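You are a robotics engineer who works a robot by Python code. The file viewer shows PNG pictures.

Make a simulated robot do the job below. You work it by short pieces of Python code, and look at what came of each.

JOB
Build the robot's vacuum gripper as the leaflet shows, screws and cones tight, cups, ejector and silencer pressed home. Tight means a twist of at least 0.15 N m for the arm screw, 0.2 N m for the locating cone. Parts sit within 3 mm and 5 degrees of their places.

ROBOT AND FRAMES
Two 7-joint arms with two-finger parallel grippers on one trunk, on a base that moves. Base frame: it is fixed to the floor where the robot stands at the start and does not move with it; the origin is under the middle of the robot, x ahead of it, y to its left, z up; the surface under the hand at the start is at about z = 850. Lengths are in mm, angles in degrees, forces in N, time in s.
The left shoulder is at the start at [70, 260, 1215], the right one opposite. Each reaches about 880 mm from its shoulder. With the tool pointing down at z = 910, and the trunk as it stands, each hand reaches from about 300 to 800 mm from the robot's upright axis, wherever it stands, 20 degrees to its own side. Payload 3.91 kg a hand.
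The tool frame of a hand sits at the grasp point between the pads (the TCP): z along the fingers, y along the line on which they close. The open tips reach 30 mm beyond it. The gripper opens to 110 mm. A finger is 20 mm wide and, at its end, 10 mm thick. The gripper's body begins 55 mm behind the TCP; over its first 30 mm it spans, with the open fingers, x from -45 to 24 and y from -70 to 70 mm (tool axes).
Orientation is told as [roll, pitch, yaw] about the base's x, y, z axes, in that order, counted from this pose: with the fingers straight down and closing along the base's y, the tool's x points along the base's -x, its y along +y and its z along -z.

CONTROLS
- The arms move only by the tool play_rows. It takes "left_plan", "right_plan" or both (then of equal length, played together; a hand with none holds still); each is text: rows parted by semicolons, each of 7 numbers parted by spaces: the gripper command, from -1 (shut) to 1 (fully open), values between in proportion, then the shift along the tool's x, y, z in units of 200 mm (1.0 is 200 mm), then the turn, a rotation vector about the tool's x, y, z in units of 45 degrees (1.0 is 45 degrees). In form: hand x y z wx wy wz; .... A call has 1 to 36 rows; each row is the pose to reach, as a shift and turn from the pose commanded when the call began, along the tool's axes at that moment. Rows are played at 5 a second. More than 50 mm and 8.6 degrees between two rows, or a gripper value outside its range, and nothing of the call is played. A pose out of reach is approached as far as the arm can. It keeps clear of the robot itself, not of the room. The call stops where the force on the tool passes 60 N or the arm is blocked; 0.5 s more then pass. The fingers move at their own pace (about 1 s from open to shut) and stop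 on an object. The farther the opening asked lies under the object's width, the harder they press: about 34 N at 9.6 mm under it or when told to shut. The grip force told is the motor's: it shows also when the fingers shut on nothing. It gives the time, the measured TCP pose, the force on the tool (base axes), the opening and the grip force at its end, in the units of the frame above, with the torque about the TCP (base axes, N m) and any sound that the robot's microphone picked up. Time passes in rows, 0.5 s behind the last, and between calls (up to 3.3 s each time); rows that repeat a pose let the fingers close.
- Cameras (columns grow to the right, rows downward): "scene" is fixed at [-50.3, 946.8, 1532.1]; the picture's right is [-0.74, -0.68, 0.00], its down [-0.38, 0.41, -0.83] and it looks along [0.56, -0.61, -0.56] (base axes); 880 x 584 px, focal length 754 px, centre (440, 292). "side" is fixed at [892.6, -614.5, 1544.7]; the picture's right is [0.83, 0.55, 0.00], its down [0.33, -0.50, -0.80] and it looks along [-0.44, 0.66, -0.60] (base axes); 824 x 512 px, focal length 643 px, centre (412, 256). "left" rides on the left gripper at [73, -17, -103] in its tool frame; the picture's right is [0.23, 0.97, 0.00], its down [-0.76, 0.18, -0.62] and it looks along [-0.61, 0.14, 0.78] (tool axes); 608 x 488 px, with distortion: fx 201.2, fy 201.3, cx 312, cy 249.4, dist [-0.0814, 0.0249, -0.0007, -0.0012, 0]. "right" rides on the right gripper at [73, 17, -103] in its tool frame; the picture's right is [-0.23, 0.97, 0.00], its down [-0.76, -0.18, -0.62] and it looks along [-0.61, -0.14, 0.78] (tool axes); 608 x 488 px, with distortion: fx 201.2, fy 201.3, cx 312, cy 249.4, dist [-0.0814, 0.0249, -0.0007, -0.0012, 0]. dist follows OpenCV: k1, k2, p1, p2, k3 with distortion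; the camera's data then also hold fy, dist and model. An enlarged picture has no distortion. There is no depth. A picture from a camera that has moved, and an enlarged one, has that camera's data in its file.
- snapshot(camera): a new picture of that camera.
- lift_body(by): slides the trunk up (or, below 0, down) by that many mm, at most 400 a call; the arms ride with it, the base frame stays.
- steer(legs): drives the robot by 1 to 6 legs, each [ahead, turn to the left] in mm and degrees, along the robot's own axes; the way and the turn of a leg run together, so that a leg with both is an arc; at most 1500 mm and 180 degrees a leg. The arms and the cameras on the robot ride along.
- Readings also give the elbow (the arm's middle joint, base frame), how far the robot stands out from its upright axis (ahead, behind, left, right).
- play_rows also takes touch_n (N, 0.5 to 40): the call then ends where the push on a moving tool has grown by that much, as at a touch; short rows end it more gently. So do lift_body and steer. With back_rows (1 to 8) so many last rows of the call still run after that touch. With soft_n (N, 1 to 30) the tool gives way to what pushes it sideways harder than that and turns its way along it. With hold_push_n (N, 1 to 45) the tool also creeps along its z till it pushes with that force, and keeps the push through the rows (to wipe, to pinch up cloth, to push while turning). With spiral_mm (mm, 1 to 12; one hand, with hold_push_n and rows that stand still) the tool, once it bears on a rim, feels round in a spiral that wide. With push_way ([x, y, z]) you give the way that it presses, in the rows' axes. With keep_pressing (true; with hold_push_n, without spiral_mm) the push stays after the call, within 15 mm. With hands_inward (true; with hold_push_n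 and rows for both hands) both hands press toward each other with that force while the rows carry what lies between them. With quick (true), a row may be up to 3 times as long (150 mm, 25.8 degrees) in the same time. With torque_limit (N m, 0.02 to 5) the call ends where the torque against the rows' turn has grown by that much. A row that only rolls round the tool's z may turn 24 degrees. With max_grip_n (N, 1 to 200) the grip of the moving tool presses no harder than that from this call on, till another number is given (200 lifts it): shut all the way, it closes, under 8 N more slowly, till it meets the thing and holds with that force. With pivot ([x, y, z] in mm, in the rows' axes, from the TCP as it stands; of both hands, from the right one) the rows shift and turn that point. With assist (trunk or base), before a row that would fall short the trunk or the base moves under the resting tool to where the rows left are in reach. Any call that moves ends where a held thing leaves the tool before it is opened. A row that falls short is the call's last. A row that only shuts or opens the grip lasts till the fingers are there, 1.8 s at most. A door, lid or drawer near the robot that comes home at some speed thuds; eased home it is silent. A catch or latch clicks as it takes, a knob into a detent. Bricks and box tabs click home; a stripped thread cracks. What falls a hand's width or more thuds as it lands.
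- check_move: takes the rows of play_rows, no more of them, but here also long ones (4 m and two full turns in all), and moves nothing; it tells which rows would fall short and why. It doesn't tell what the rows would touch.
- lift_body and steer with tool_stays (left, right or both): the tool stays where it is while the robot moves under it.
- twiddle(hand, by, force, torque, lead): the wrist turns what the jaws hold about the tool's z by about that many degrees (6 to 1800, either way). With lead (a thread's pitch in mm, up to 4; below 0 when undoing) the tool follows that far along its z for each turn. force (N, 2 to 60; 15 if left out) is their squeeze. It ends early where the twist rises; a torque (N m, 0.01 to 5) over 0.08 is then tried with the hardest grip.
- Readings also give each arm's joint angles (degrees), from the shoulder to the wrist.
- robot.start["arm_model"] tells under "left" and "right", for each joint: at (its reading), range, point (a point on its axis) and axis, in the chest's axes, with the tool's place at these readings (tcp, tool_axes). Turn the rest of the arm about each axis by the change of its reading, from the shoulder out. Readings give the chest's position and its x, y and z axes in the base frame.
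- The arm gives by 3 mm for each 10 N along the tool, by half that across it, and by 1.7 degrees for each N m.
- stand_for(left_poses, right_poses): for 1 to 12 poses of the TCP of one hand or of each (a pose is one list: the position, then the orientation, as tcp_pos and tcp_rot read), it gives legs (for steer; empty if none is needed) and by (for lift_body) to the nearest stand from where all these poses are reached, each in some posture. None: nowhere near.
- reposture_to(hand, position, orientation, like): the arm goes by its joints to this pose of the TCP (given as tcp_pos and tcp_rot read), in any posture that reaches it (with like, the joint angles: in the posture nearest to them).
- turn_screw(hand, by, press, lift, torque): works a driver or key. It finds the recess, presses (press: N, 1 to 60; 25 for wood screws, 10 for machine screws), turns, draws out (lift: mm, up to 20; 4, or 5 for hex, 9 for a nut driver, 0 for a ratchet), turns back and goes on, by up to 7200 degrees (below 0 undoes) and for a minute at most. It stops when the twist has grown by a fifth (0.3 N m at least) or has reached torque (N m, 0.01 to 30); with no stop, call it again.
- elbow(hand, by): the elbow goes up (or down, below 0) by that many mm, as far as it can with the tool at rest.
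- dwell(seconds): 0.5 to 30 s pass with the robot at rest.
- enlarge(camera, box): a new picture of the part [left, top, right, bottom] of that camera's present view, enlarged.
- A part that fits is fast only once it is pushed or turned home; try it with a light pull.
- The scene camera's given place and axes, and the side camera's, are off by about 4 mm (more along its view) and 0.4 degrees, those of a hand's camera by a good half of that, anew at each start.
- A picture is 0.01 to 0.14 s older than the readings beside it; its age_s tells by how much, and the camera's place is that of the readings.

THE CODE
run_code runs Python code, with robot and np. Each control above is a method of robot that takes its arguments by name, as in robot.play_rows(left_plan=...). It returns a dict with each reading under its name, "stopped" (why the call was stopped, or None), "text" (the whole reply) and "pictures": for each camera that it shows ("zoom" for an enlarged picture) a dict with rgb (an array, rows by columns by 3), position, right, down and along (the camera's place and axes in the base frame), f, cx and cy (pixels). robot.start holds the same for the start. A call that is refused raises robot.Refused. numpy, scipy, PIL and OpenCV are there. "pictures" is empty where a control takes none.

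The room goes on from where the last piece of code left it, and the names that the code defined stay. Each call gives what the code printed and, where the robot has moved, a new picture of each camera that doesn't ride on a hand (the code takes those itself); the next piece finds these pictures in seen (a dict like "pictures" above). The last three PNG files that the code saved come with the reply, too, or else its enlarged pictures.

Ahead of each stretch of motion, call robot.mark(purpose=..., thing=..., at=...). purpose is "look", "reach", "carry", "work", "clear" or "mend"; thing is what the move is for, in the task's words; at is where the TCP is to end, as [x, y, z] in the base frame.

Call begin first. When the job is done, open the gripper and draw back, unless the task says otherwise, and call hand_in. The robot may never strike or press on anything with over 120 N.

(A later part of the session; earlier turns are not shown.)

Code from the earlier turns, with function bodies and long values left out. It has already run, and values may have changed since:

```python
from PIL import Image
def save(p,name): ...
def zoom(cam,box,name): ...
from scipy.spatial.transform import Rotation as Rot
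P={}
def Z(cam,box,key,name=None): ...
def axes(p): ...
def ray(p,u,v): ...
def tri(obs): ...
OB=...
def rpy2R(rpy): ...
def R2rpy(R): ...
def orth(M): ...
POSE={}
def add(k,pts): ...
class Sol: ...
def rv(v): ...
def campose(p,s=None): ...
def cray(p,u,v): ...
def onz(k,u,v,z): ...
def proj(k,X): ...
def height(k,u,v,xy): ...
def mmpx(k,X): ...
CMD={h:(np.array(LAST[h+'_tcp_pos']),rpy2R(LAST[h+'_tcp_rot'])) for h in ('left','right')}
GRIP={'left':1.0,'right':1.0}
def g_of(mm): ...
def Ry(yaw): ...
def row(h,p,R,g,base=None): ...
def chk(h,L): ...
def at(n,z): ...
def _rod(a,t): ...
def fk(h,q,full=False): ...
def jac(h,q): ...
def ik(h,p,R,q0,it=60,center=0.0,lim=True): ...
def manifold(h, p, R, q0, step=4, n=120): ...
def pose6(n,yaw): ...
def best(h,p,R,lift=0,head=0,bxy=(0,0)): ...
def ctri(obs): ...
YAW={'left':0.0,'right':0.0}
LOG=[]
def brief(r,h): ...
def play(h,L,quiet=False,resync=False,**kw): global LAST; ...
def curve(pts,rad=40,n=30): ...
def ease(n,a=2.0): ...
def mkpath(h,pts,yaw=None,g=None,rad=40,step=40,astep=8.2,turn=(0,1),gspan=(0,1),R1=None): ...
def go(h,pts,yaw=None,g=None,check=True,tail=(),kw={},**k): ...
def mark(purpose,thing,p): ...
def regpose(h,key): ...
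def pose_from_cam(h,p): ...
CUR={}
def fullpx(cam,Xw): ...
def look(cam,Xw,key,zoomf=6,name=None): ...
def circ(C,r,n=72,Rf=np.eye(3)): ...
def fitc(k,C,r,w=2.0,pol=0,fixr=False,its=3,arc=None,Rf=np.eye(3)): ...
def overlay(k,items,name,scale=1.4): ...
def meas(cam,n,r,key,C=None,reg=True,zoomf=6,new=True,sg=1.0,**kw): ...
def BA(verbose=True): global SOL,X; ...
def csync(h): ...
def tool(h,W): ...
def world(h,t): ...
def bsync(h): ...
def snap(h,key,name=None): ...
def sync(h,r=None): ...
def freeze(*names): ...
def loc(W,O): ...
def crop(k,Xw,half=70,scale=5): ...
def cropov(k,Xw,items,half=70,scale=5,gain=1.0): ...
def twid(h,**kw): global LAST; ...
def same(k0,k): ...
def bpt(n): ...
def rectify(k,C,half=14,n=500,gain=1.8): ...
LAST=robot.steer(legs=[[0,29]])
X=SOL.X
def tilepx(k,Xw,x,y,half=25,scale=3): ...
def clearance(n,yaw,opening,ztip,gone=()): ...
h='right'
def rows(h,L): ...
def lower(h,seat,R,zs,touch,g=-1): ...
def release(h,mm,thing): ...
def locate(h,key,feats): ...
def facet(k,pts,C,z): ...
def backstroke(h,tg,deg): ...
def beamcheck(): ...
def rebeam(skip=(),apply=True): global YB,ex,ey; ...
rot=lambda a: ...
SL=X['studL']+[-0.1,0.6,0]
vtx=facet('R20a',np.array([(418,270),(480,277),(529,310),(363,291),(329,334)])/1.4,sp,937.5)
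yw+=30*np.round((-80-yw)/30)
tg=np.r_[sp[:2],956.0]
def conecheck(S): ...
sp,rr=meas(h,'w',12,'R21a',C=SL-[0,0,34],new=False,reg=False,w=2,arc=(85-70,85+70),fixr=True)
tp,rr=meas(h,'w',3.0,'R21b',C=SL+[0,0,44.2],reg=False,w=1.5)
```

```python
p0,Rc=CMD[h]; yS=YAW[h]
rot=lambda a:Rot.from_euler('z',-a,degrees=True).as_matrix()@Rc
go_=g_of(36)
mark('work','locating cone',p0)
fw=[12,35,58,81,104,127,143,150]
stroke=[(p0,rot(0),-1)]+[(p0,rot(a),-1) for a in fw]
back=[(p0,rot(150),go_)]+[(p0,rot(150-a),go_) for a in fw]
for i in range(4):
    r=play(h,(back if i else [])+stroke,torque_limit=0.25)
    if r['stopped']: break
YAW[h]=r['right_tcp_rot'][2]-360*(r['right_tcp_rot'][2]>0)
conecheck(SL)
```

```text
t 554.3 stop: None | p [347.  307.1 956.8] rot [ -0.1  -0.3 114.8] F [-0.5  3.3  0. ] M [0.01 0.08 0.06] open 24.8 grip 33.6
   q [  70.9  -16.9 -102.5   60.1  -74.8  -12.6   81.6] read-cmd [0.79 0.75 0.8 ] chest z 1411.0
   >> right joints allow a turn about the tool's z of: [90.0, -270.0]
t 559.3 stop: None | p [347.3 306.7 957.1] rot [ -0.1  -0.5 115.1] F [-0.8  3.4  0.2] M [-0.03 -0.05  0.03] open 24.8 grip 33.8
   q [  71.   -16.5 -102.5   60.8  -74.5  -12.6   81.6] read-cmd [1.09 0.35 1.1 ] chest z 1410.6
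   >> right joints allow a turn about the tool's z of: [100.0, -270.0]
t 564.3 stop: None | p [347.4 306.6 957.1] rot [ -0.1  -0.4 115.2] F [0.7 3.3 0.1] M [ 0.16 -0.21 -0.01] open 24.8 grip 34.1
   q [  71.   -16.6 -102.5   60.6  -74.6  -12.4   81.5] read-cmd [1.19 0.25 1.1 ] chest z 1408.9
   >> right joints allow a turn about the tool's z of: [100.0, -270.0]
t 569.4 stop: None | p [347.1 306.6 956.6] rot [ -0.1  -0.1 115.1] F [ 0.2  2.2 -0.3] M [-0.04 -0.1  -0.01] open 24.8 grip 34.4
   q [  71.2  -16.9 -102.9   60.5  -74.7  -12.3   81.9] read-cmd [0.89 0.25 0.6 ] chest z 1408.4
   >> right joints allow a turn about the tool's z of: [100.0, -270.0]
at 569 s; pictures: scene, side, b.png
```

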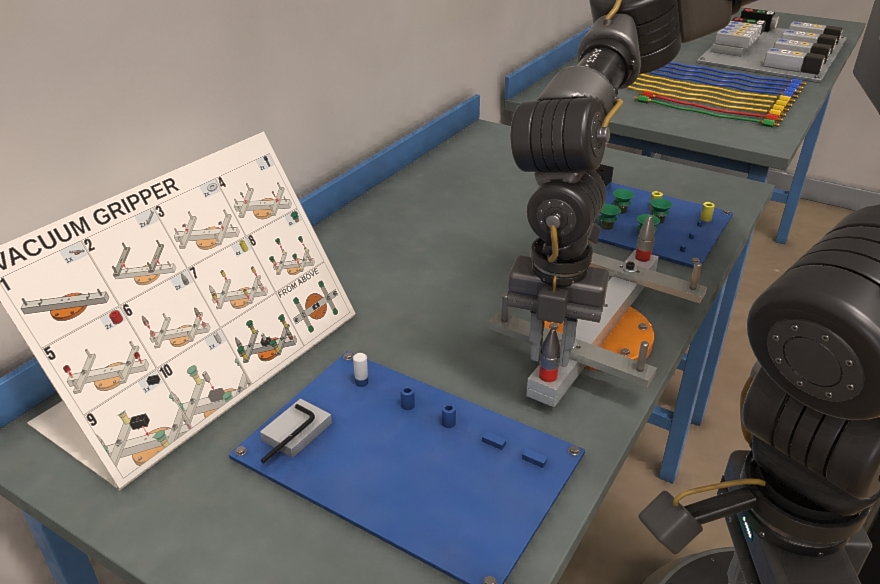

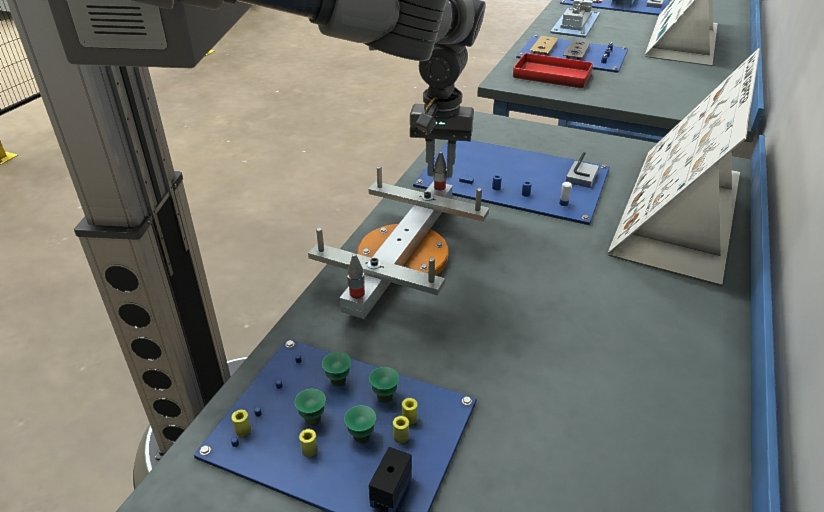

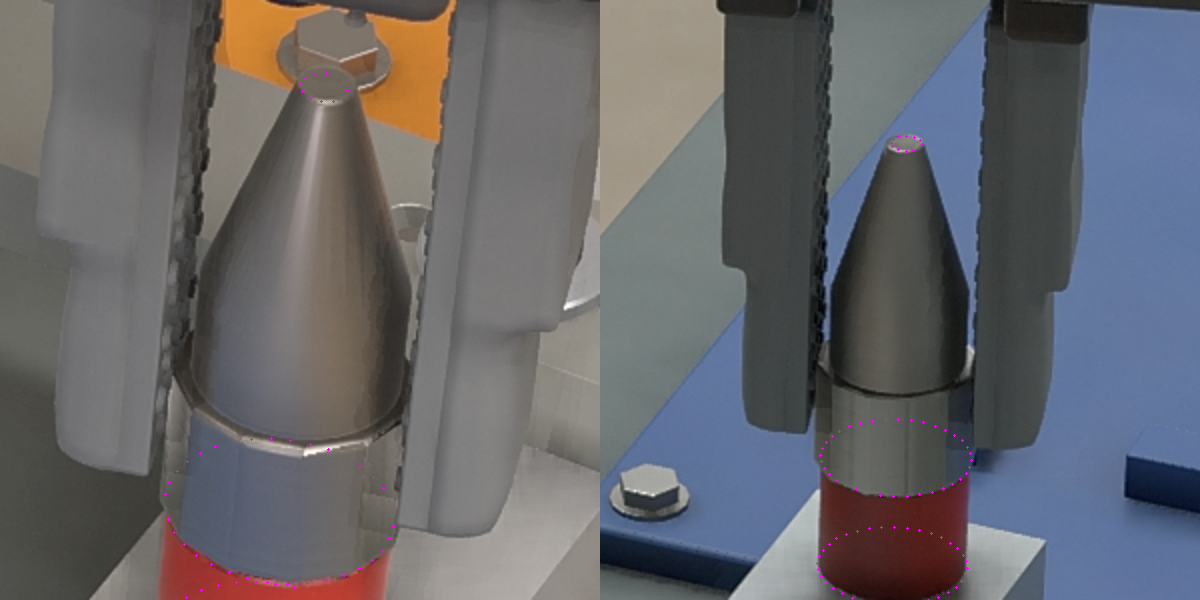

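```python
mark('work','locating cone',p0)
slow=[(p0,rot(0),-1)]+[(p0,rot(a),-1) for a in np.arange(10,151,10)]
for i in range(2):
    r=play(h,back+slow,torque_limit=0.25)
    if r['stopped']: break
YAW[h]=r['right_tcp_rot'][2]-360*(r['right_tcp_rot'][2]>0)
if r['stopped']:
    p1,R1_=CMD[h]
    r=play(h,[(p1,Rot.from_euler('z',-a,degrees=True).as_matrix()@R1_,-1) for a in (3,6)])
conecheck(SL)
```

```text
t 575.4 stop: stopped in row 23 (right hand): the torque grew by the amount asked; the commanded pose is now the measured one | p [347.4 306.2 958.9] rot [ -0.2   0.  152.9] F [-0.5 -0.4 -0.1] M [-0.1   0.05 -0.25] open 24.5 grip 33.7
   q [  70.7  -16.8 -101.8   60.   -75.3  -13.1   43.3] read-cmd [ 1.19 -0.15  2.9 ] chest z 1408.2
   >> right joints allow a turn about the tool's z of: [130.0, -230.0]
   >> stopped in row 23 (right hand): the torque grew by the amount asked; the commanded pose is now the measured one
t 576.1 stop: None | p [347.1 306.3 958.9] rot [ -0.2   0.  148.4] F [ 0.3 -1.5  0.2] M [-0.02  0.    0.43] open 24.5 grip 33.7
   q [  72.1  -17.1 -104.4   61.   -73.7  -10.7   49.4] read-cmd [ 0.5 -0.1  0.8] chest z 1407.3
   >> right joints allow a turn about the tool's z of: [130.0, -240.0]
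at 576 s; pictures: scene, side, b.png
```

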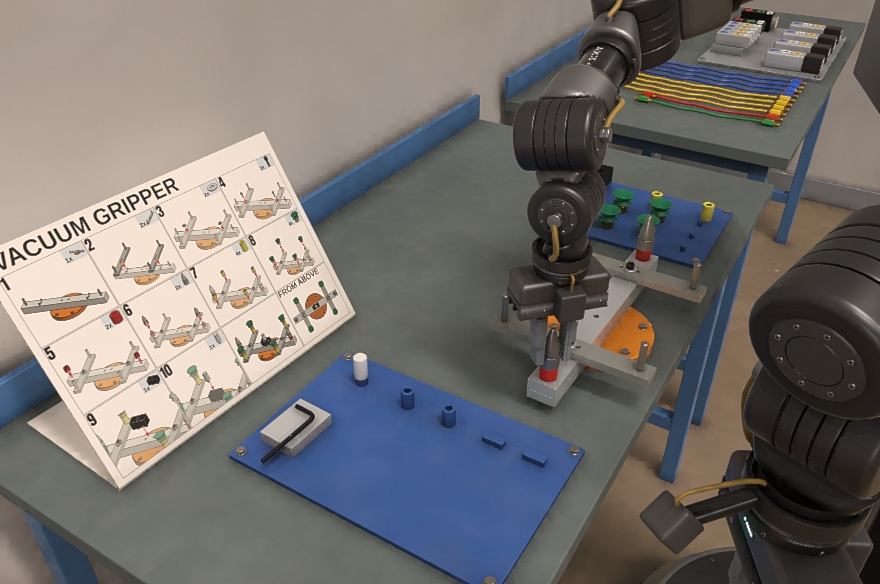

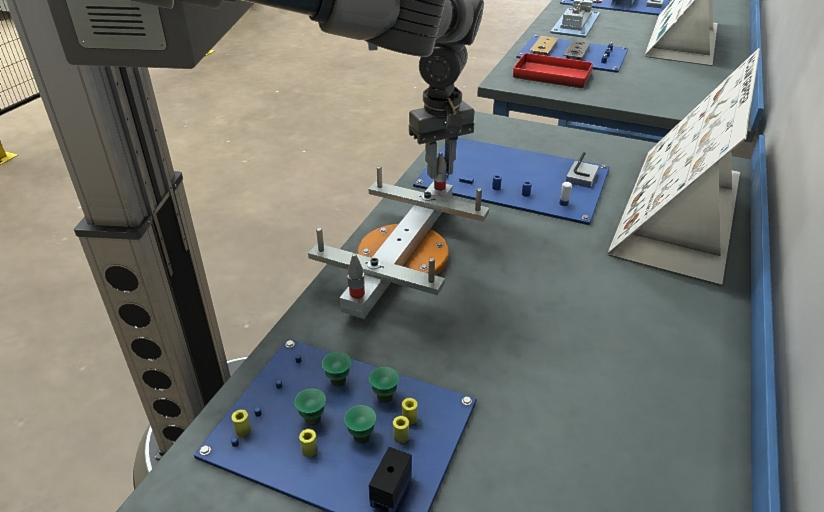

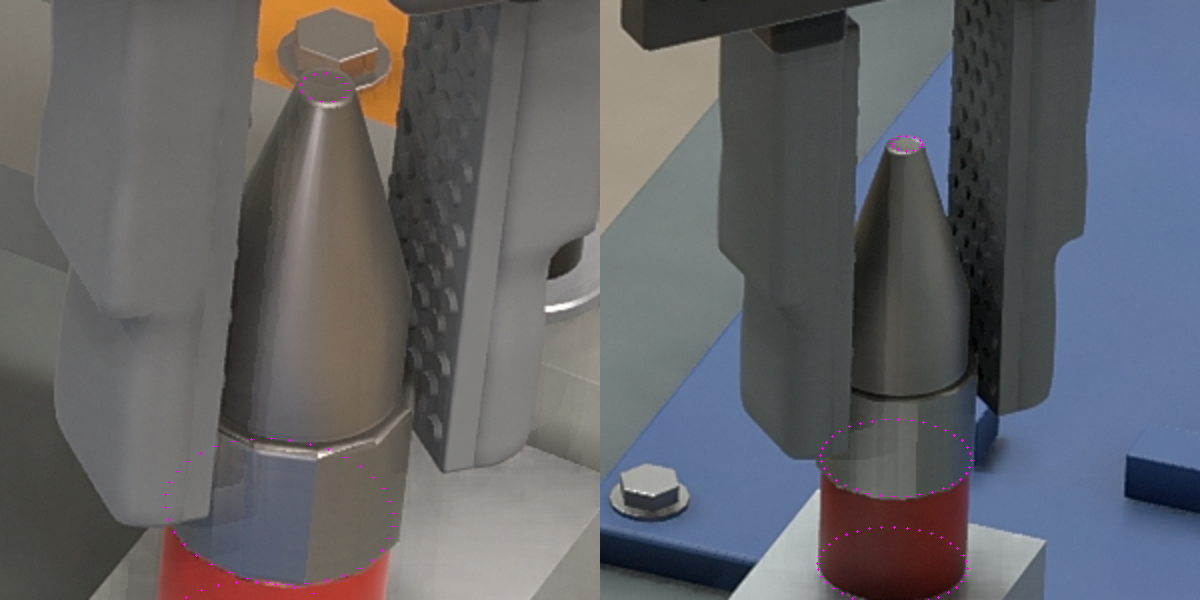

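```python
YAW[h]=-212.
gone=['red1','red2','cone1','cone2']
ys=np.arange(-220,-79,10); print('    ',ys)
for n in ('yel1','yel2','yel3','yel4'):
    print(n,[int(clearance(n,y,29,872,gone)[0]) for y in ys])
print('yel4 after yel3',[int(clearance('yel4',y,29,872,gone+['yel3'])[0]) for y in ys])
print('yel3 after yel4',[int(clearance('yel3',y,29,872,gone+['yel4'])[0]) for y in ys])
p0=CMD[h][0]
for n in ('pRn','pRf','pLn','pLf'):
    for yw in (-170,):
        print(n,chk(h,[(p0+[0,0,70],Ry(-200),-1),(np.array([480,0,1020]),Ry(yw),-1),(at('yel1',1000),Ry(yw),-1),(at('yel1',902),Ry(yw),-1),(at('yel1',1000),Ry(yw),-1),(at(n,1025),Ry(yw),-1),(at(n,950),Ry(yw),-1)]))
```

```text
[-220 -210 -200 -190 -180 -170 -160 -150 -140 -130 -120 -110 -100  -90  -80]
yel1 [44, 43, 42, 43, 45, 48, 51, 55, 59, 59, 56, 52, 49, 46, 44]
yel2 [18, 16, 12, 8, 5, 3, 3, 5, 5, 4, 3, 4, 7, 10, 14]
yel3 [4, 1, -2, -5, -4, -3, -3, -4, -5, -1, 2, 5, 7, 5, 4]
yel4 [5, 1, -2, -4, -3, -2, -2, -3, -3, 0, 3, 6, 7, 5, 5]
yel4 after yel3 [16, 19, 22, 21, 20, 17, 13, 9, 6, 5, 5, 7, 7, 5, 5]
yel3 after yel4 [5, 5, 7, 9, 13, 15, 16, 17, 16, 16, 15, 11, 7, 5, 4]
pRn right hand would fall short: row 6 (row 6: joint 3, 4 at its end (1 is at the shoulder); short by 198.0 mm and 0.0 degrees; another posture of the arm reaches the last pose; with assist the robot looks for a place from which the rows are in reach)
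pRf every row is in reach
pLn every row is in reach
pLf every row is in reach
at 576 s; pictures: scene, side
```

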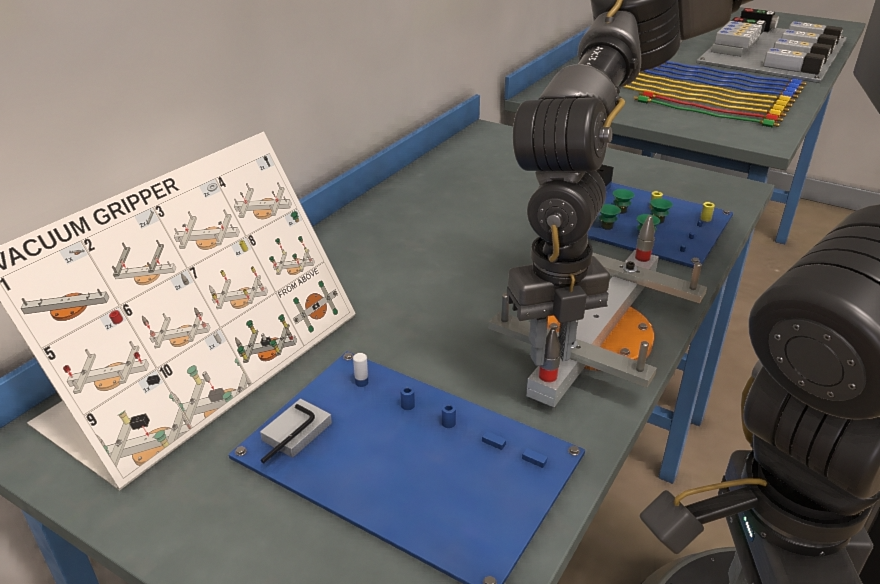

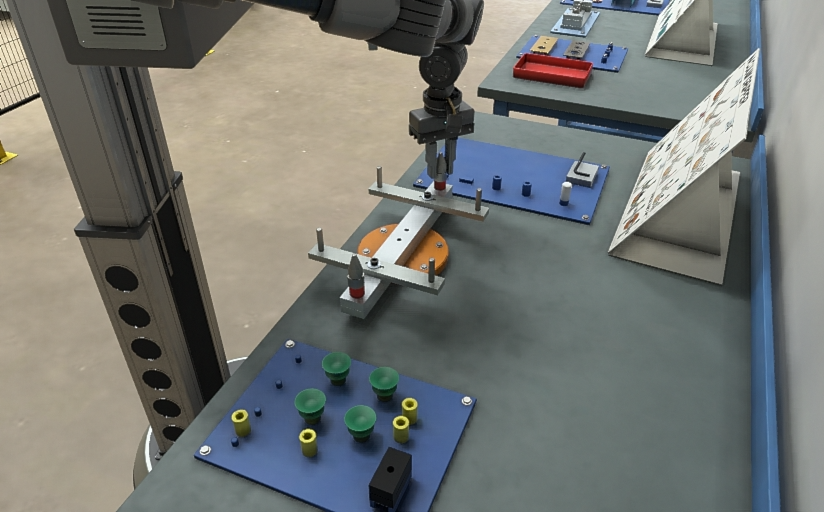

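```python
NK=[21]
def nk(): NK[0]+=1; return 'R%d'%NK[0]
def pick(n,thing,yaw,opening,z,via,rad,turn=(.1,.8),step=38,kw={}):
    tg=at(n,z); R=Ry(yaw); g=g_of(opening); mark('reach',thing,tg)
    r=go(h,via+[tg],yaw=yaw,g=g,gspan=(.15,.6),rad=rad,step=step,turn=turn,tail=[(tg,R,g),(tg,R,-1)],kw=kw)
    return r
def inhand(n,r0,feats,r_in=None):
    k=nk(); snap(h,k); locate(h,k,feats)
    c,rr=meas(h,'w',r0,k+'a',C=X[n],reg=False,w=2.5); it=[circ(c,rr,36)]; t=tool(h,c)
    if r_in:
        c2,r2=meas(h,'w',r_in,k+'a',C=c,new=False,reg=False,w=.7); it.append(circ(c2,r2,20)); print('  inner',tool(h,c2))
    print('  in hand',t); overlay(k+'a',it,'a.png',1); freeze(n); return t
def hover(post,thing,bot,yaw,via,rad,gap=9,turn=(.15,.9),drop=43):
    bsync(h); R=Ry(yaw); hov=X[post]+[0,0,gap]-R@bot; mark('carry',thing,hov-[0,0,gap+drop])
    r=go(h,[[v[0],v[1],hov[2]+v[2]] for v in via]+[hov+[0,0,via[-1][2]],hov],yaw=yaw,rad=rad,step=36,turn=turn)
    k=nk(); snap(h,k); locate(h,k,[('ejR',4.35,1),('ejL',4.35,1)])
    print('bottom - post',world(h,bot)-X[post])
    look(h,world(h,bot)-[0,0,10],k+'a',4.5); return k
release(h,36,'locating cone'); p0=CMD[h][0]
r=pick('yel1','yellow sleeve',-170,30,902,[[p0[0],p0[1],1028],[500,0,1028],[X['yel1'][0]+5,X['yel1'][1],985]],[22,150,50])
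rebeam(skip=('studL','studR'))
inh=inhand('yel1',10,[('cup3',20,0),('yel2',10,0),('cup1',20,0)],6.2)
assert 17<r['right_opening']<21.5
bot=np.array([inh[0],0,inh[2]+30]); p0=CMD[h][0]
k=hover('pRf','yellow sleeve',bot,-170,[[p0[0],p0[1],10],[480,-100,10]],[70,80,15])
overlay(k+'a',[circ(world(h,bot),10,36),circ(X['pRf']-[0,0,43],5,20),circ(X['pRf']-[0,0,20],5,20)],'b.png')
```

```text
t 582.5 stop: None | p [ 425.8 -297.5  899.8] rot [  -0.1    0.1 -169.4] F [ 0.  -0.1 -0.3] M [-0.01  0.    0.02] open 17.8 grip 33.7
   q [  63.5   76.2 -126.1  117.5  -32.4  -29.8  -44.7] read-cmd [ 6.17 -1.76 -2.2 ] chest z 1410.2
   >> right joints allow a turn about the tool's z of: [210.0, -130.0]
beam shift [ 0.13 -0.16] turn -0.60 res 0.08 ['ejLsi', 'ejLsc', 'ejRsi', 'ejRsc', 'pLnsi', 'pLnsc', 'pLfsi', 'pLfsc', 'pRnsi', 'pRnsc', 'pRfsi', 'pRfsc']
YB 9.969825197363761 [406.19 -33.39 931.36] [346.7  305.01 931.37]
R22 pose [ 425.22 -297.15  898.65] [  -0.27    0.05 -169.5 ] | cam-read [-0.08  0.7  -1.98] pose-cmd [ 5.59 -1.41 -3.35]
cup3 R22_cup3 [ 481.6  -230.42  893.26] d [ 0.24 -0.04] r 19.96 e 0.02
yel2 R22_yel2 [ 511.85 -271.22  886.98] d [ 0.27 -0.15] r 9.96 e 0.02
cup1 R22_cup1 [ 467.91 -159.64  893.27] d [0.24 0.2 ] r 19.96 e 0.03
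   -> [ 425.03 -297.04  898.52] [  -0.23    0.03 -169.46] minus cmd [ 5.4  -1.3  -3.48] minus read [-0.77  0.46 -1.28]
w R22a [ 419.57 -298.05  887.  ] d [-0.09 -2.31] r 9.67 e 0.04
w R22a [ 419.44 -298.04  887.  ] d [-0.13  0.01] r 6.23 e 0.08
  inner [-5.69  0.01 11.51]
  in hand [-5.56  0.04 11.51]
t 586.0 stop: None | p [ 498.2   45.6 1004.1] rot [  -0.2    0.  -170. ] F [-0.3 -0.4 -0.1] M [0.01 0.   0.  ] open 17.8 grip 33.7
   q [  82.2   28.8 -108.4  106.6  -70.3  -12.9    5.8] read-cmd [0.53 0.2  1.13] chest z 1409.7
   >> right joints allow a turn about the tool's z of: [170.0, -180.0]
R23 pose [ 497.9    45.98 1003.11] [  -0.05   -0.05 -170.05] | cam-read [ 0.86  0.81 -1.43] pose-cmd [0.23 0.58 0.14]
ejR R23_ejR [378.55 120.48 897.34] d [-0.44  0.26] r 4.32 e 0.12
ejL R23_ejL [372.92 152.05 897.32] d [-0.55  0.55] r 4.39 e 0.04
   -> [ 497.94   45.9  1002.93] [   0.01   -0.01 -170.04] minus cmd [ 0.27  0.51 -0.04] minus read [-0.26  0.3  -1.17]
bottom - post [0.27 0.5  8.96]
at 586 s; pictures: scene, side, a.png, b.png
```

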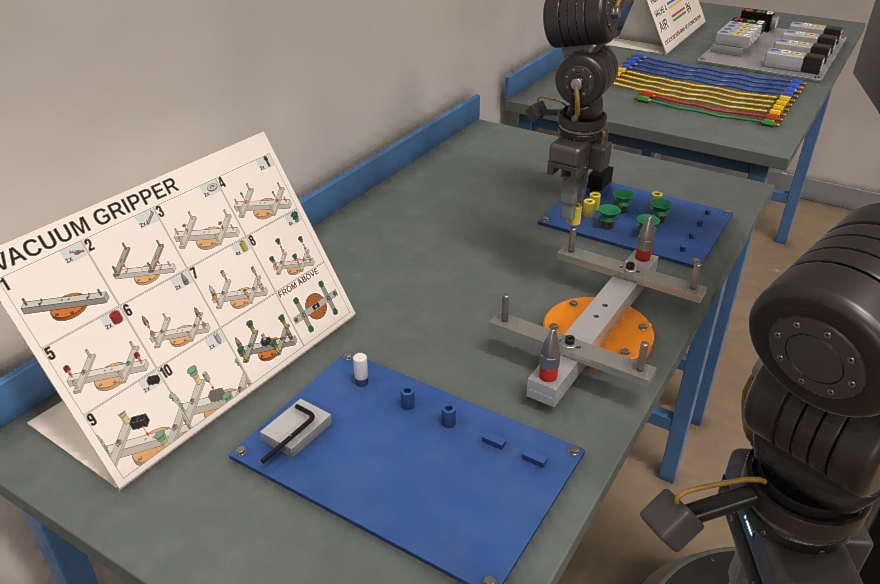

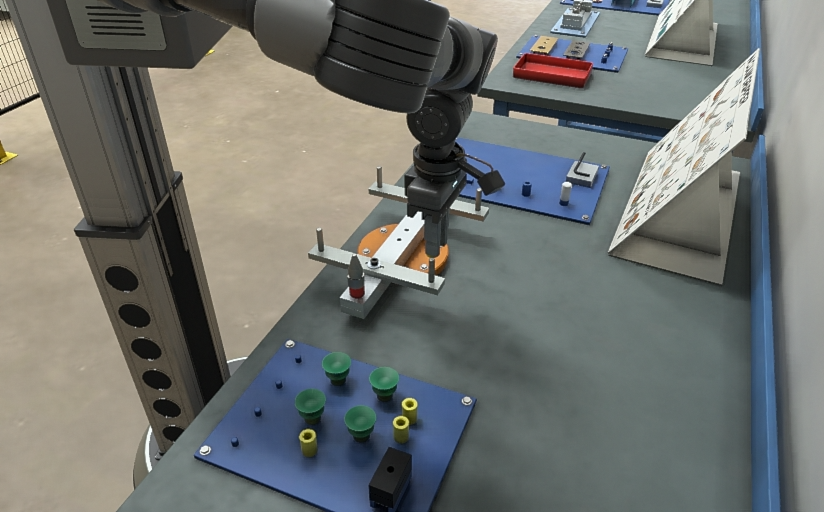

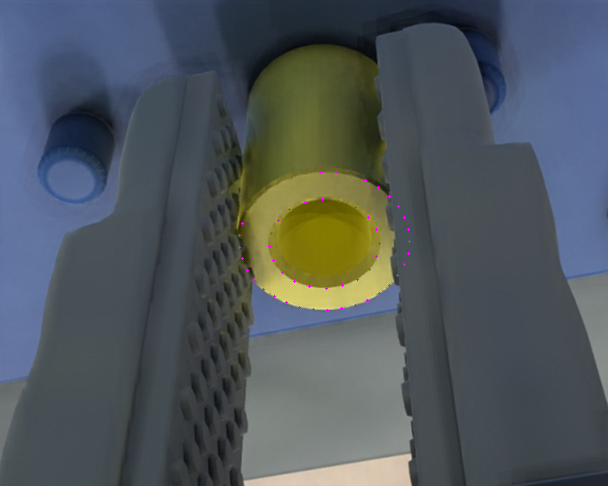

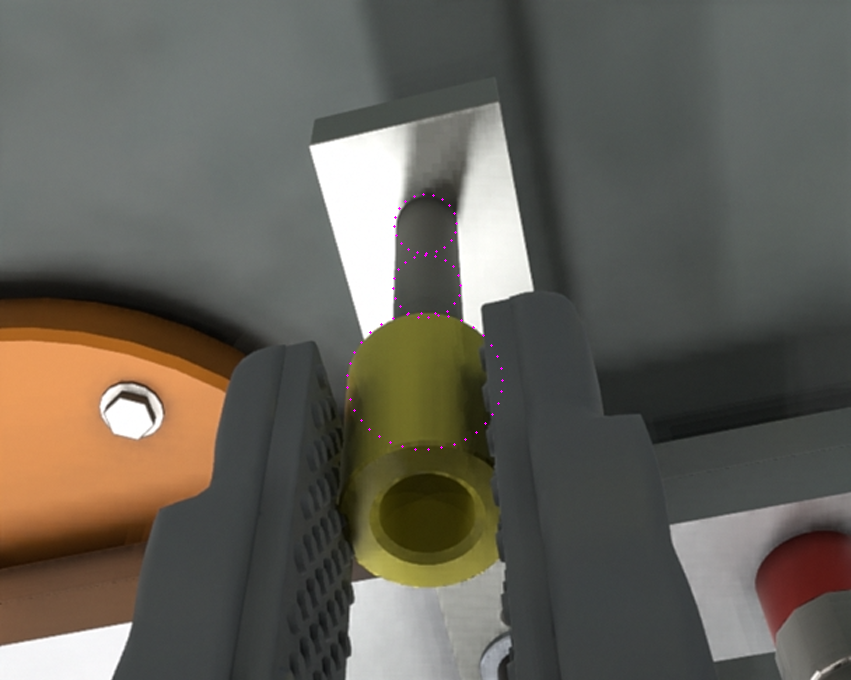

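```python
def bsync(h,w=0.4):
    q=CUR[h]; Rq,pq=SOL.pose[q] if q in SOL.pose else (POSE[q]['R'],POSE[q]['p'])
    d=Rot.from_matrix(Rq@CMD[h][1].T).as_rotvec()
    if np.degrees(np.linalg.norm(d))>0.7: w=0.85
    CMD[h]=(pq.copy(),Rot.from_rotvec(w*d).as_matrix()@CMD[h][1])
def play(h,L,quiet=False,resync=False,**kw):
    global LAST
    r=robot.play_rows(**{h+'_plan':rows(h,L)},**kw); LAST=r
    CMD[h]=(np.array(L[-1][0],float),L[-1][1]); GRIP[h]=L[-1][2]
    if not quiet: brief(r,h)
    LOG.append((h,CMD[h],{k:v for k,v in r.items() if k!='pictures'}))
    if r['stopped'] or resync:
        Rk=CMD[h][1]; sync(h,r)
        if 'torque' not in str(r['stopped']) and np.degrees(Rot.from_matrix(CMD[h][1]@Rk.T).magnitude())<0.7: CMD[h]=(CMD[h][0],Rk)
    return r
def sleeve_down(post,bot,yaw,off=(0,0,0)):
    bsync(h); R=Ry(yaw); seat=X[post]+off-[0,0,43]-R@bot; mark('carry','yellow sleeve',seat)
    r=lower(h,seat,R,(48,44,40,35,30,25,20,15,10,5,1.5,-.5,-2),6)
    k=nk(); snap(h,k); e=world(h,bot)-X[post]+[0,0,43]; print('bottom - seat',e)
    return e
def approach(n,thing,yaw,opening,z,zg,via,rad,feats,turn=(.1,.85),step=38):
    hov=at(n,z); mark('reach',thing,at(n,zg))
    r=go(h,via+[hov],yaw=yaw,g=g_of(opening),gspan=(.15,.6),rad=rad,step=step,turn=turn)
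    k=nk(); snap(h,k); locate(h,k,feats); print('part in tool',tool(h,X[n])); return k
def grasp(n,thing,yaw,zg,**kw):
    bsync(h); tg=at(n,zg); mark('reach',thing,tg)
    return go(h,[tg],yaw=yaw,step=14,tail=[(tg,Ry(yaw),-1)],kw=kw)
e=sleeve_down('pRf',bot,-170)
look(h,world(h,inh),'tmp',5,'a.png')
assert abs(e[2])<1.5
release(h,30,'yellow sleeve'); p0=CMD[h][0]
k=approach('yel2','yellow sleeve',-210,30,925,902,[[p0[0],p0[1],1003],[X['yel2'][0],X['yel2'][1],990]],[22,50],[('yel2',10,0),('cup4',20,0),('cup3',20,0)])
overlay(k+'_yel2',[circ(X['yel2'],10,30)],'b.png',1)
```

```text
t 587.5 stop: stopped in row 5 (right hand): the force on the tool changed by as much as was asked; the commanded pose now lies on the row's line, as far along as the tool got | p [497.1  47.  992.5] rot [  -0.1    0.  -170. ] F [ 0.5 -0.2 -0.7] M [-0.04 -0.02  0.  ] open 17.8 grip 33.7
   q [  80.8   28.5 -108.7  105.3  -69.5  -13.8    4.6] read-cmd [-0.57  1.6  43.52] chest z 1408.2
   >> right joints allow a turn about the tool's z of: [170.0, -180.0]
   >> stopped in row 5 (right hand): the force on the tool changed by as much as was asked; the commanded pose now lies on the row's line, as far along as the tool got
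R24 pose [496.83  47.09 991.06] [  -0.02    0.02 -169.93] | cam-read [ 0.98 -0.18 -2.92] pose-cmd [ 0.53 -0.11 -0.64]
bottom - seat [-0.82  1.69 40.08]
Traceback (most recent call last):
  File "code99", line 31, in <module>
    assert abs(e[2])<1.5
           ^^^^^^^^^^^^^
AssertionError
at 588 s; pictures: scene, side, a.png
```

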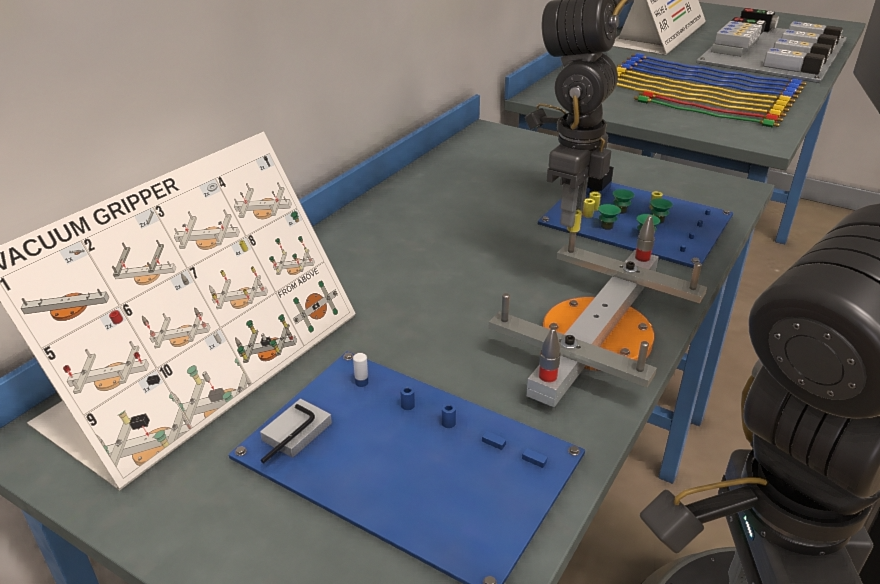

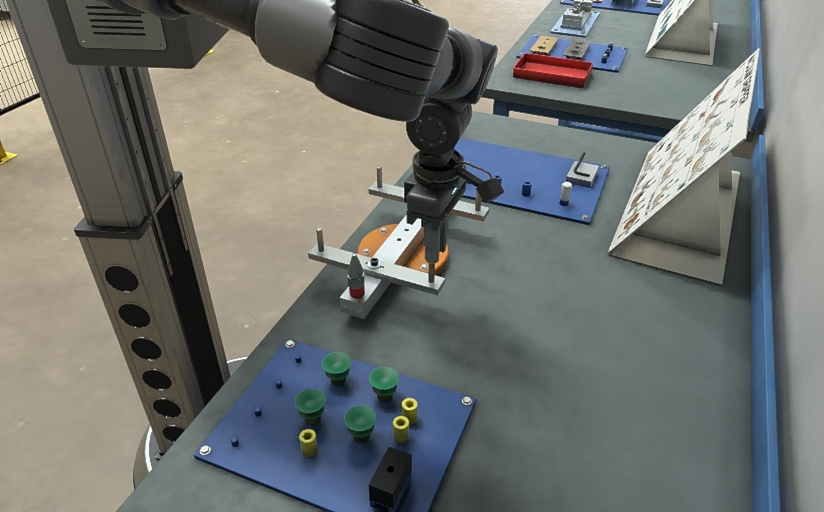

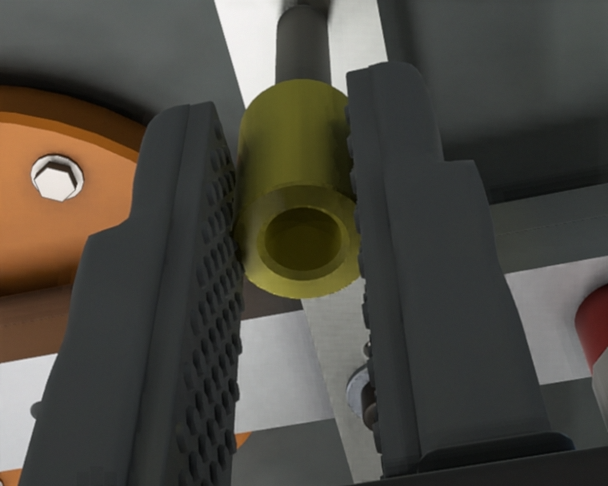

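```python
k=CUR[h]; locate(h,k,[('ejR',4.35,1),('ejL',4.35,1)])
print('bottom - post',world(h,bot)-X['pRf'])
look(h,world(h,bot),k+'a',5)
c,rr=meas(h,'w',6.2,k+'a',C=world(h,inh),new=False,reg=False,w=1); print('top in tool',tool(h,c))
c1,rr=meas(h,'w',10,k+'a',C=world(h,bot),new=False,reg=False,w=1.5,arc=(10-60,10+60),fixr=True); print('bottom in tool',tool(h,c1))
overlay(k+'a',[circ(c,6.2,20),circ(c1,10,36),circ(X['pRf']-[0,0,43],5,20),circ(X['pRf']-[0,0,20],5,20)],'a.png')
C=X['pRf']; look('scene',C,'sceneB',6);look('side',C,'sideB',6)
Image.fromarray(np.hstack([cropov(q,C,[circ(X['pRf']-[0,0,43],5,20),circ(world(h,bot),10,30)],150,2,1.3) for q in ('sceneB','sideB')])).save('b.png')
```

```text
ejR R24_ejR [378.63 120.91 897.34] d [-0.36  0.73] r 4.69 e 0.18
   (not used)
ejL R24_ejL [373.23 152.77 897.34] d [-0.22  1.2 ] r 4.37 e 0.04
   -> [496.76  46.61 990.89] [   0.08    0.02 -169.83] minus cmd [ 0.46 -0.59 -0.81] minus read [-0.34 -0.39 -1.61]
bottom - post [-0.88  1.12 -3.09]
w R24a [491.23  45.6  979.38] d [-0.07  0.03] r 6.19 e 0.07
top in tool [-5.63 -0.   11.51]
w R24a [491.27  45.48 949.38] d [-0.04 -0.1 ] r 10.00 e 0.02
bottom in tool [-5.62  0.09 41.51]
at 588 s; pictures: a.png, b.png
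```

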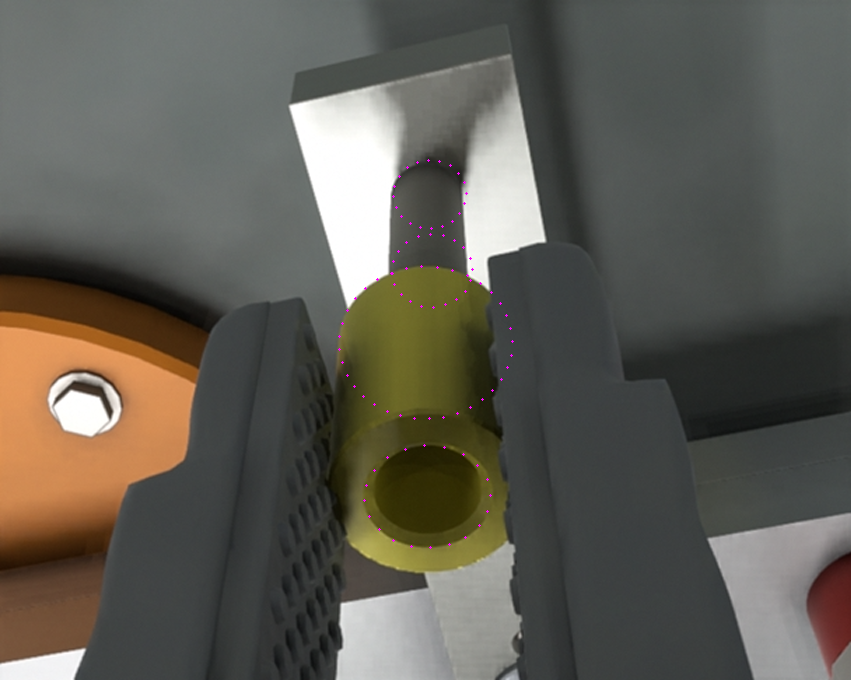

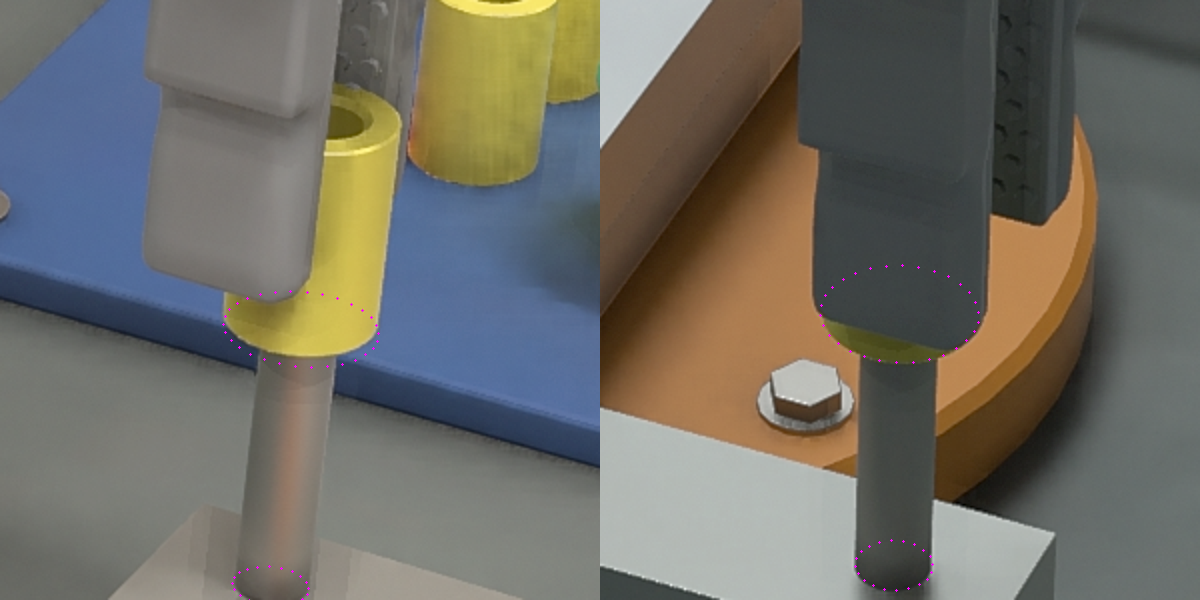

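```python
bsync(h); R=Ry(-170); p0=CMD[h][0]; seat=np.array([p0[0]+0.4,p0[1]-0.4,X['pRf'][2]-43+bot[2]]); mark('carry','yellow sleeve',seat)
r=lower(h,seat,R,(38,35,30,25,20,15,10,5,1.5,-.5,-2),9)
k=nk(); snap(h,k); e=world(h,bot)-X['pRf']+[0,0,43]; print('bottom - seat',e)
look(h,world(h,inh),'tmp',5,'a.png');
```

```text
t 590.0 stop: None | p [498.5  46.5 951.7] rot [  -0.2    0.  -170. ] F [-1.8 -0.8  1.3] M [0.   0.01 0.03] open 17.8 grip 34.0
   q [  76.3   27.6 -109.9   99.9  -65.7  -16.4   -0.1] read-cmd [1.34 0.29 2.72] chest z 1408.3
   >> right joints allow a turn about the tool's z of: [170.0, -180.0]
R25 pose [497.6   46.3  950.63] [  -0.12   -0.2  -170.04] | cam-read [-1.13 -1.13 -1.71] pose-cmd [0.44 0.09 1.64]
bottom - seat [-0.23  0.94 -0.34]
at 590 s; pictures: scene, side, a.png
```

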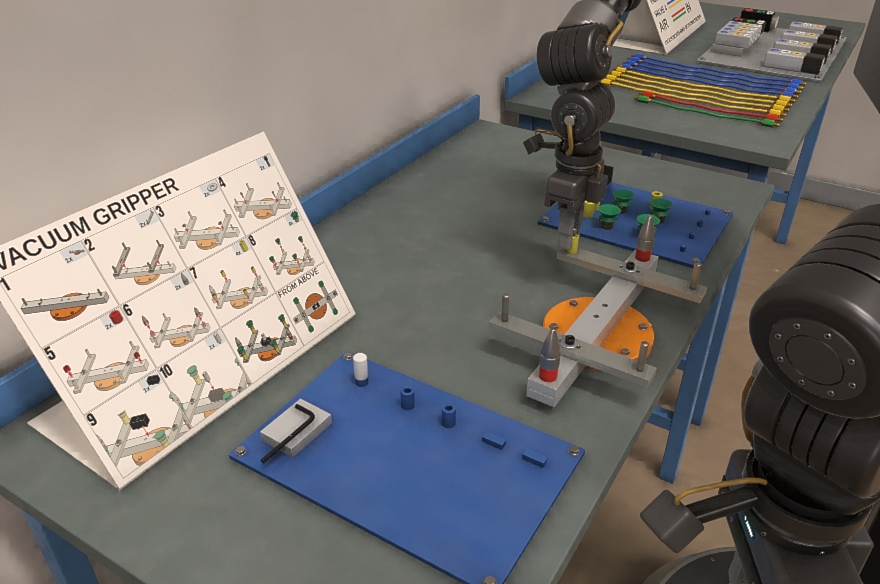

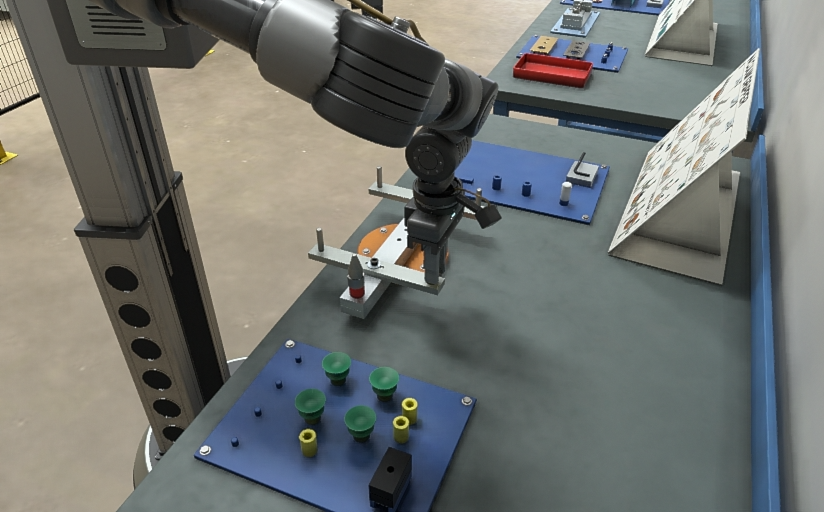

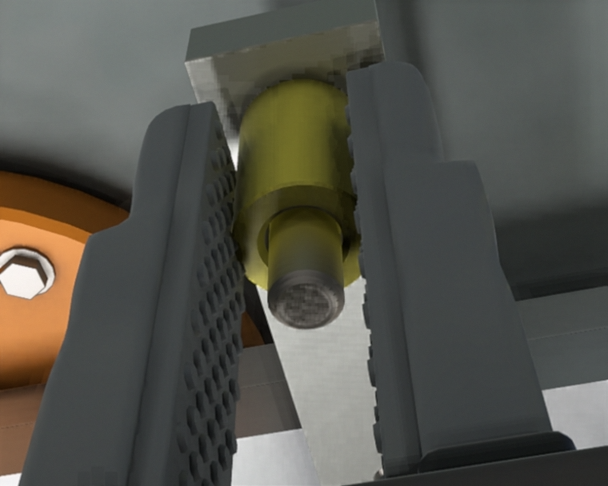

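```python
k=CUR[h]; P[k+'p']=P['tmp']; OB['pRf'].append((k+'p',307,304,1.5)); locate(h,k,[('ejR',4.35,1),('ejL',4.35,1)]); print(X['pRf'])
release(h,30,'yellow sleeve'); p0=CMD[h][0]
k=approach('yel2','yellow sleeve',-210,30,925,902,[[p0[0],p0[1],1003],[X['yel2'][0],X['yel2'][1],990]],[22,50],[('yel2',10,0),('cup4',20,0),('cup3',20,0)])
r=grasp('yel2','yellow sleeve',-210,902)
inh=inhand('yel2',10,[('cup3',20,0),('cup4',20,0)],6.2)
assert 17<r['right_opening']<21.5
bot=np.array([inh[0],0,inh[2]+30]); p0=CMD[h][0]
k=hover('pRn','yellow sleeve',bot,-170,[[p0[0],p0[1],4],[475,-80,4],[440,55,4]],[70,80,50,12],gap=8)
overlay(k+'a',[circ(world(h,bot),10,36),circ(X['pRn']-[0,0,43],5,20),circ(X['pRn']-[0,0,20],5,20)],'b.png')
```

```text
ejR R25_ejR [379.59 119.96 897.35] d [ 0.6  -0.25] r 2.07 e 0.18
   (not used)
ejL R25_ejL [372.95 152.78 897.35] d [-0.49  1.16] r 4.37 e 0.03
   -> [497.38  45.86 950.5 ] [  -0.01   -0.14 -169.98] minus cmd [ 0.22 -0.35  1.51] minus read [-1.12 -0.64 -1.2 ]
[492.21  44.47 952.46]
t 594.0 stop: None | p [ 514.5 -271.9  926.5] rot [  0.1   0.2 149.7] F [0.3 0.7 0. ] M [-0.01  0.    0.03] open 29.6 grip 0.1
   q [  66.9   73.3 -112.6  109.2  -48.7  -19.9   -0.9] read-cmd [ 2.88 -0.86  1.5 ] chest z 1409.7
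   >> right joints allow a turn about the tool's z of: [170.0, -170.0]
R26 pose [ 513.57 -271.16  925.41] [  0.31   0.29 149.89] | cam-read [-1.24  1.99 -1.76] pose-cmd [ 1.94 -0.12  0.41]
yel2 R26_yel2 [ 512.1  -271.01  886.96] d [0.47 0.03] r 9.68 e 0.05
cup4 R26_cup4 [ 552.61 -216.93  893.28] d [ 0.58 -0.2 ] r 19.85 e 0.03
cup3 R26_cup3 [ 482.22 -230.7   893.25] d [ 0.84 -0.36] r 19.83 e 0.04
   -> [ 513.2  -271.23  925.7 ] [  0.3    0.22 149.92] minus cmd [ 1.58 -0.19  0.7 ] minus read [-1.3   0.67 -0.8 ]
part in tool [-1.59  0.4  38.7 ]
t 595.4 stop: None | p [ 511.6 -271.5  902. ] rot [  0.1   0.1 149.9] F [-0.5  0.8  0.4] M [-0.01 -0.04 -0.02] open 18.8 grip 34.0
   q [  66.    71.2 -116.2  106.3  -43.7  -19.7   -2.2] read-cmd [-0.06 -0.47  0.  ] chest z 1408.0
   >> right joints allow a turn about the tool's z of: [170.0, -170.0]
R27 pose [ 510.57 -271.47  901.09] [  0.25  -0.   149.82] | cam-read [-1.58 -0.38 -1.17] pose-cmd [-1.09 -0.44 -0.91]
cup3 R27_cup3 [ 481.51 -231.81  893.23] d [ 0.08 -1.45] r 19.09 e 0.15
   (not used)
cup4 R27_cup4 [ 551.9  -217.61  893.28] d [-0.2  -0.89] r 19.75 e 0.04
   -> [ 510.79 -271.09  901.43] [  0.21   0.   149.82] minus cmd [-0.87 -0.06 -0.57] minus read [-0.81  0.41 -0.57]
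w R27a [ 511.08 -271.53  886.97] d [-0.55 -0.47] r 9.63 e 0.04
w R27a [ 510.95 -271.44  886.97] d [-0.14  0.1 ] r 6.14 e 0.07
  inner [ 0.31  0.16 14.46]
  in hand [ 0.48  0.18 14.46]
t 599.5 stop: None | p [ 300.     9.  1006.5] rot [   0.    -0.1 -169.9] F [-0.8  0.1  0.1] M [-0.02 -0.02 -0.01] open 18.7 grip 33.9
   q [  82.8    6.2 -123.5  138.7  -71.3  -30.1   58.6] read-cmd [ 1.18 -1.48  1.6 ] chest z 1408.3
   >> right joints allow a turn about the tool's z of: [110.0, -230.0]
R28 pose [ 299.29    9.04 1005.4 ] [   0.01   -0.09 -169.97] | cam-read [-0.5  -0.32 -1.79] pose-cmd [ 0.47 -1.43  0.5 ]
ejR R28_ejR [380.05 120.49 897.34] d [1.05 0.26] r 4.44 e 0.02
ejL R28_ejL [374.54 151.89 897.35] d [1.1  0.23] r 4.43 e 0.02
   -> [ 298.68    8.89 1005.37] [   0.01   -0.19 -169.89] minus cmd [-0.14 -1.59  0.47] minus read [-1.32 -0.11 -1.13]
bottom - post [-0.31 -1.63  8.47]
at 599 s; pictures: scene, side, a.png, b.png
```

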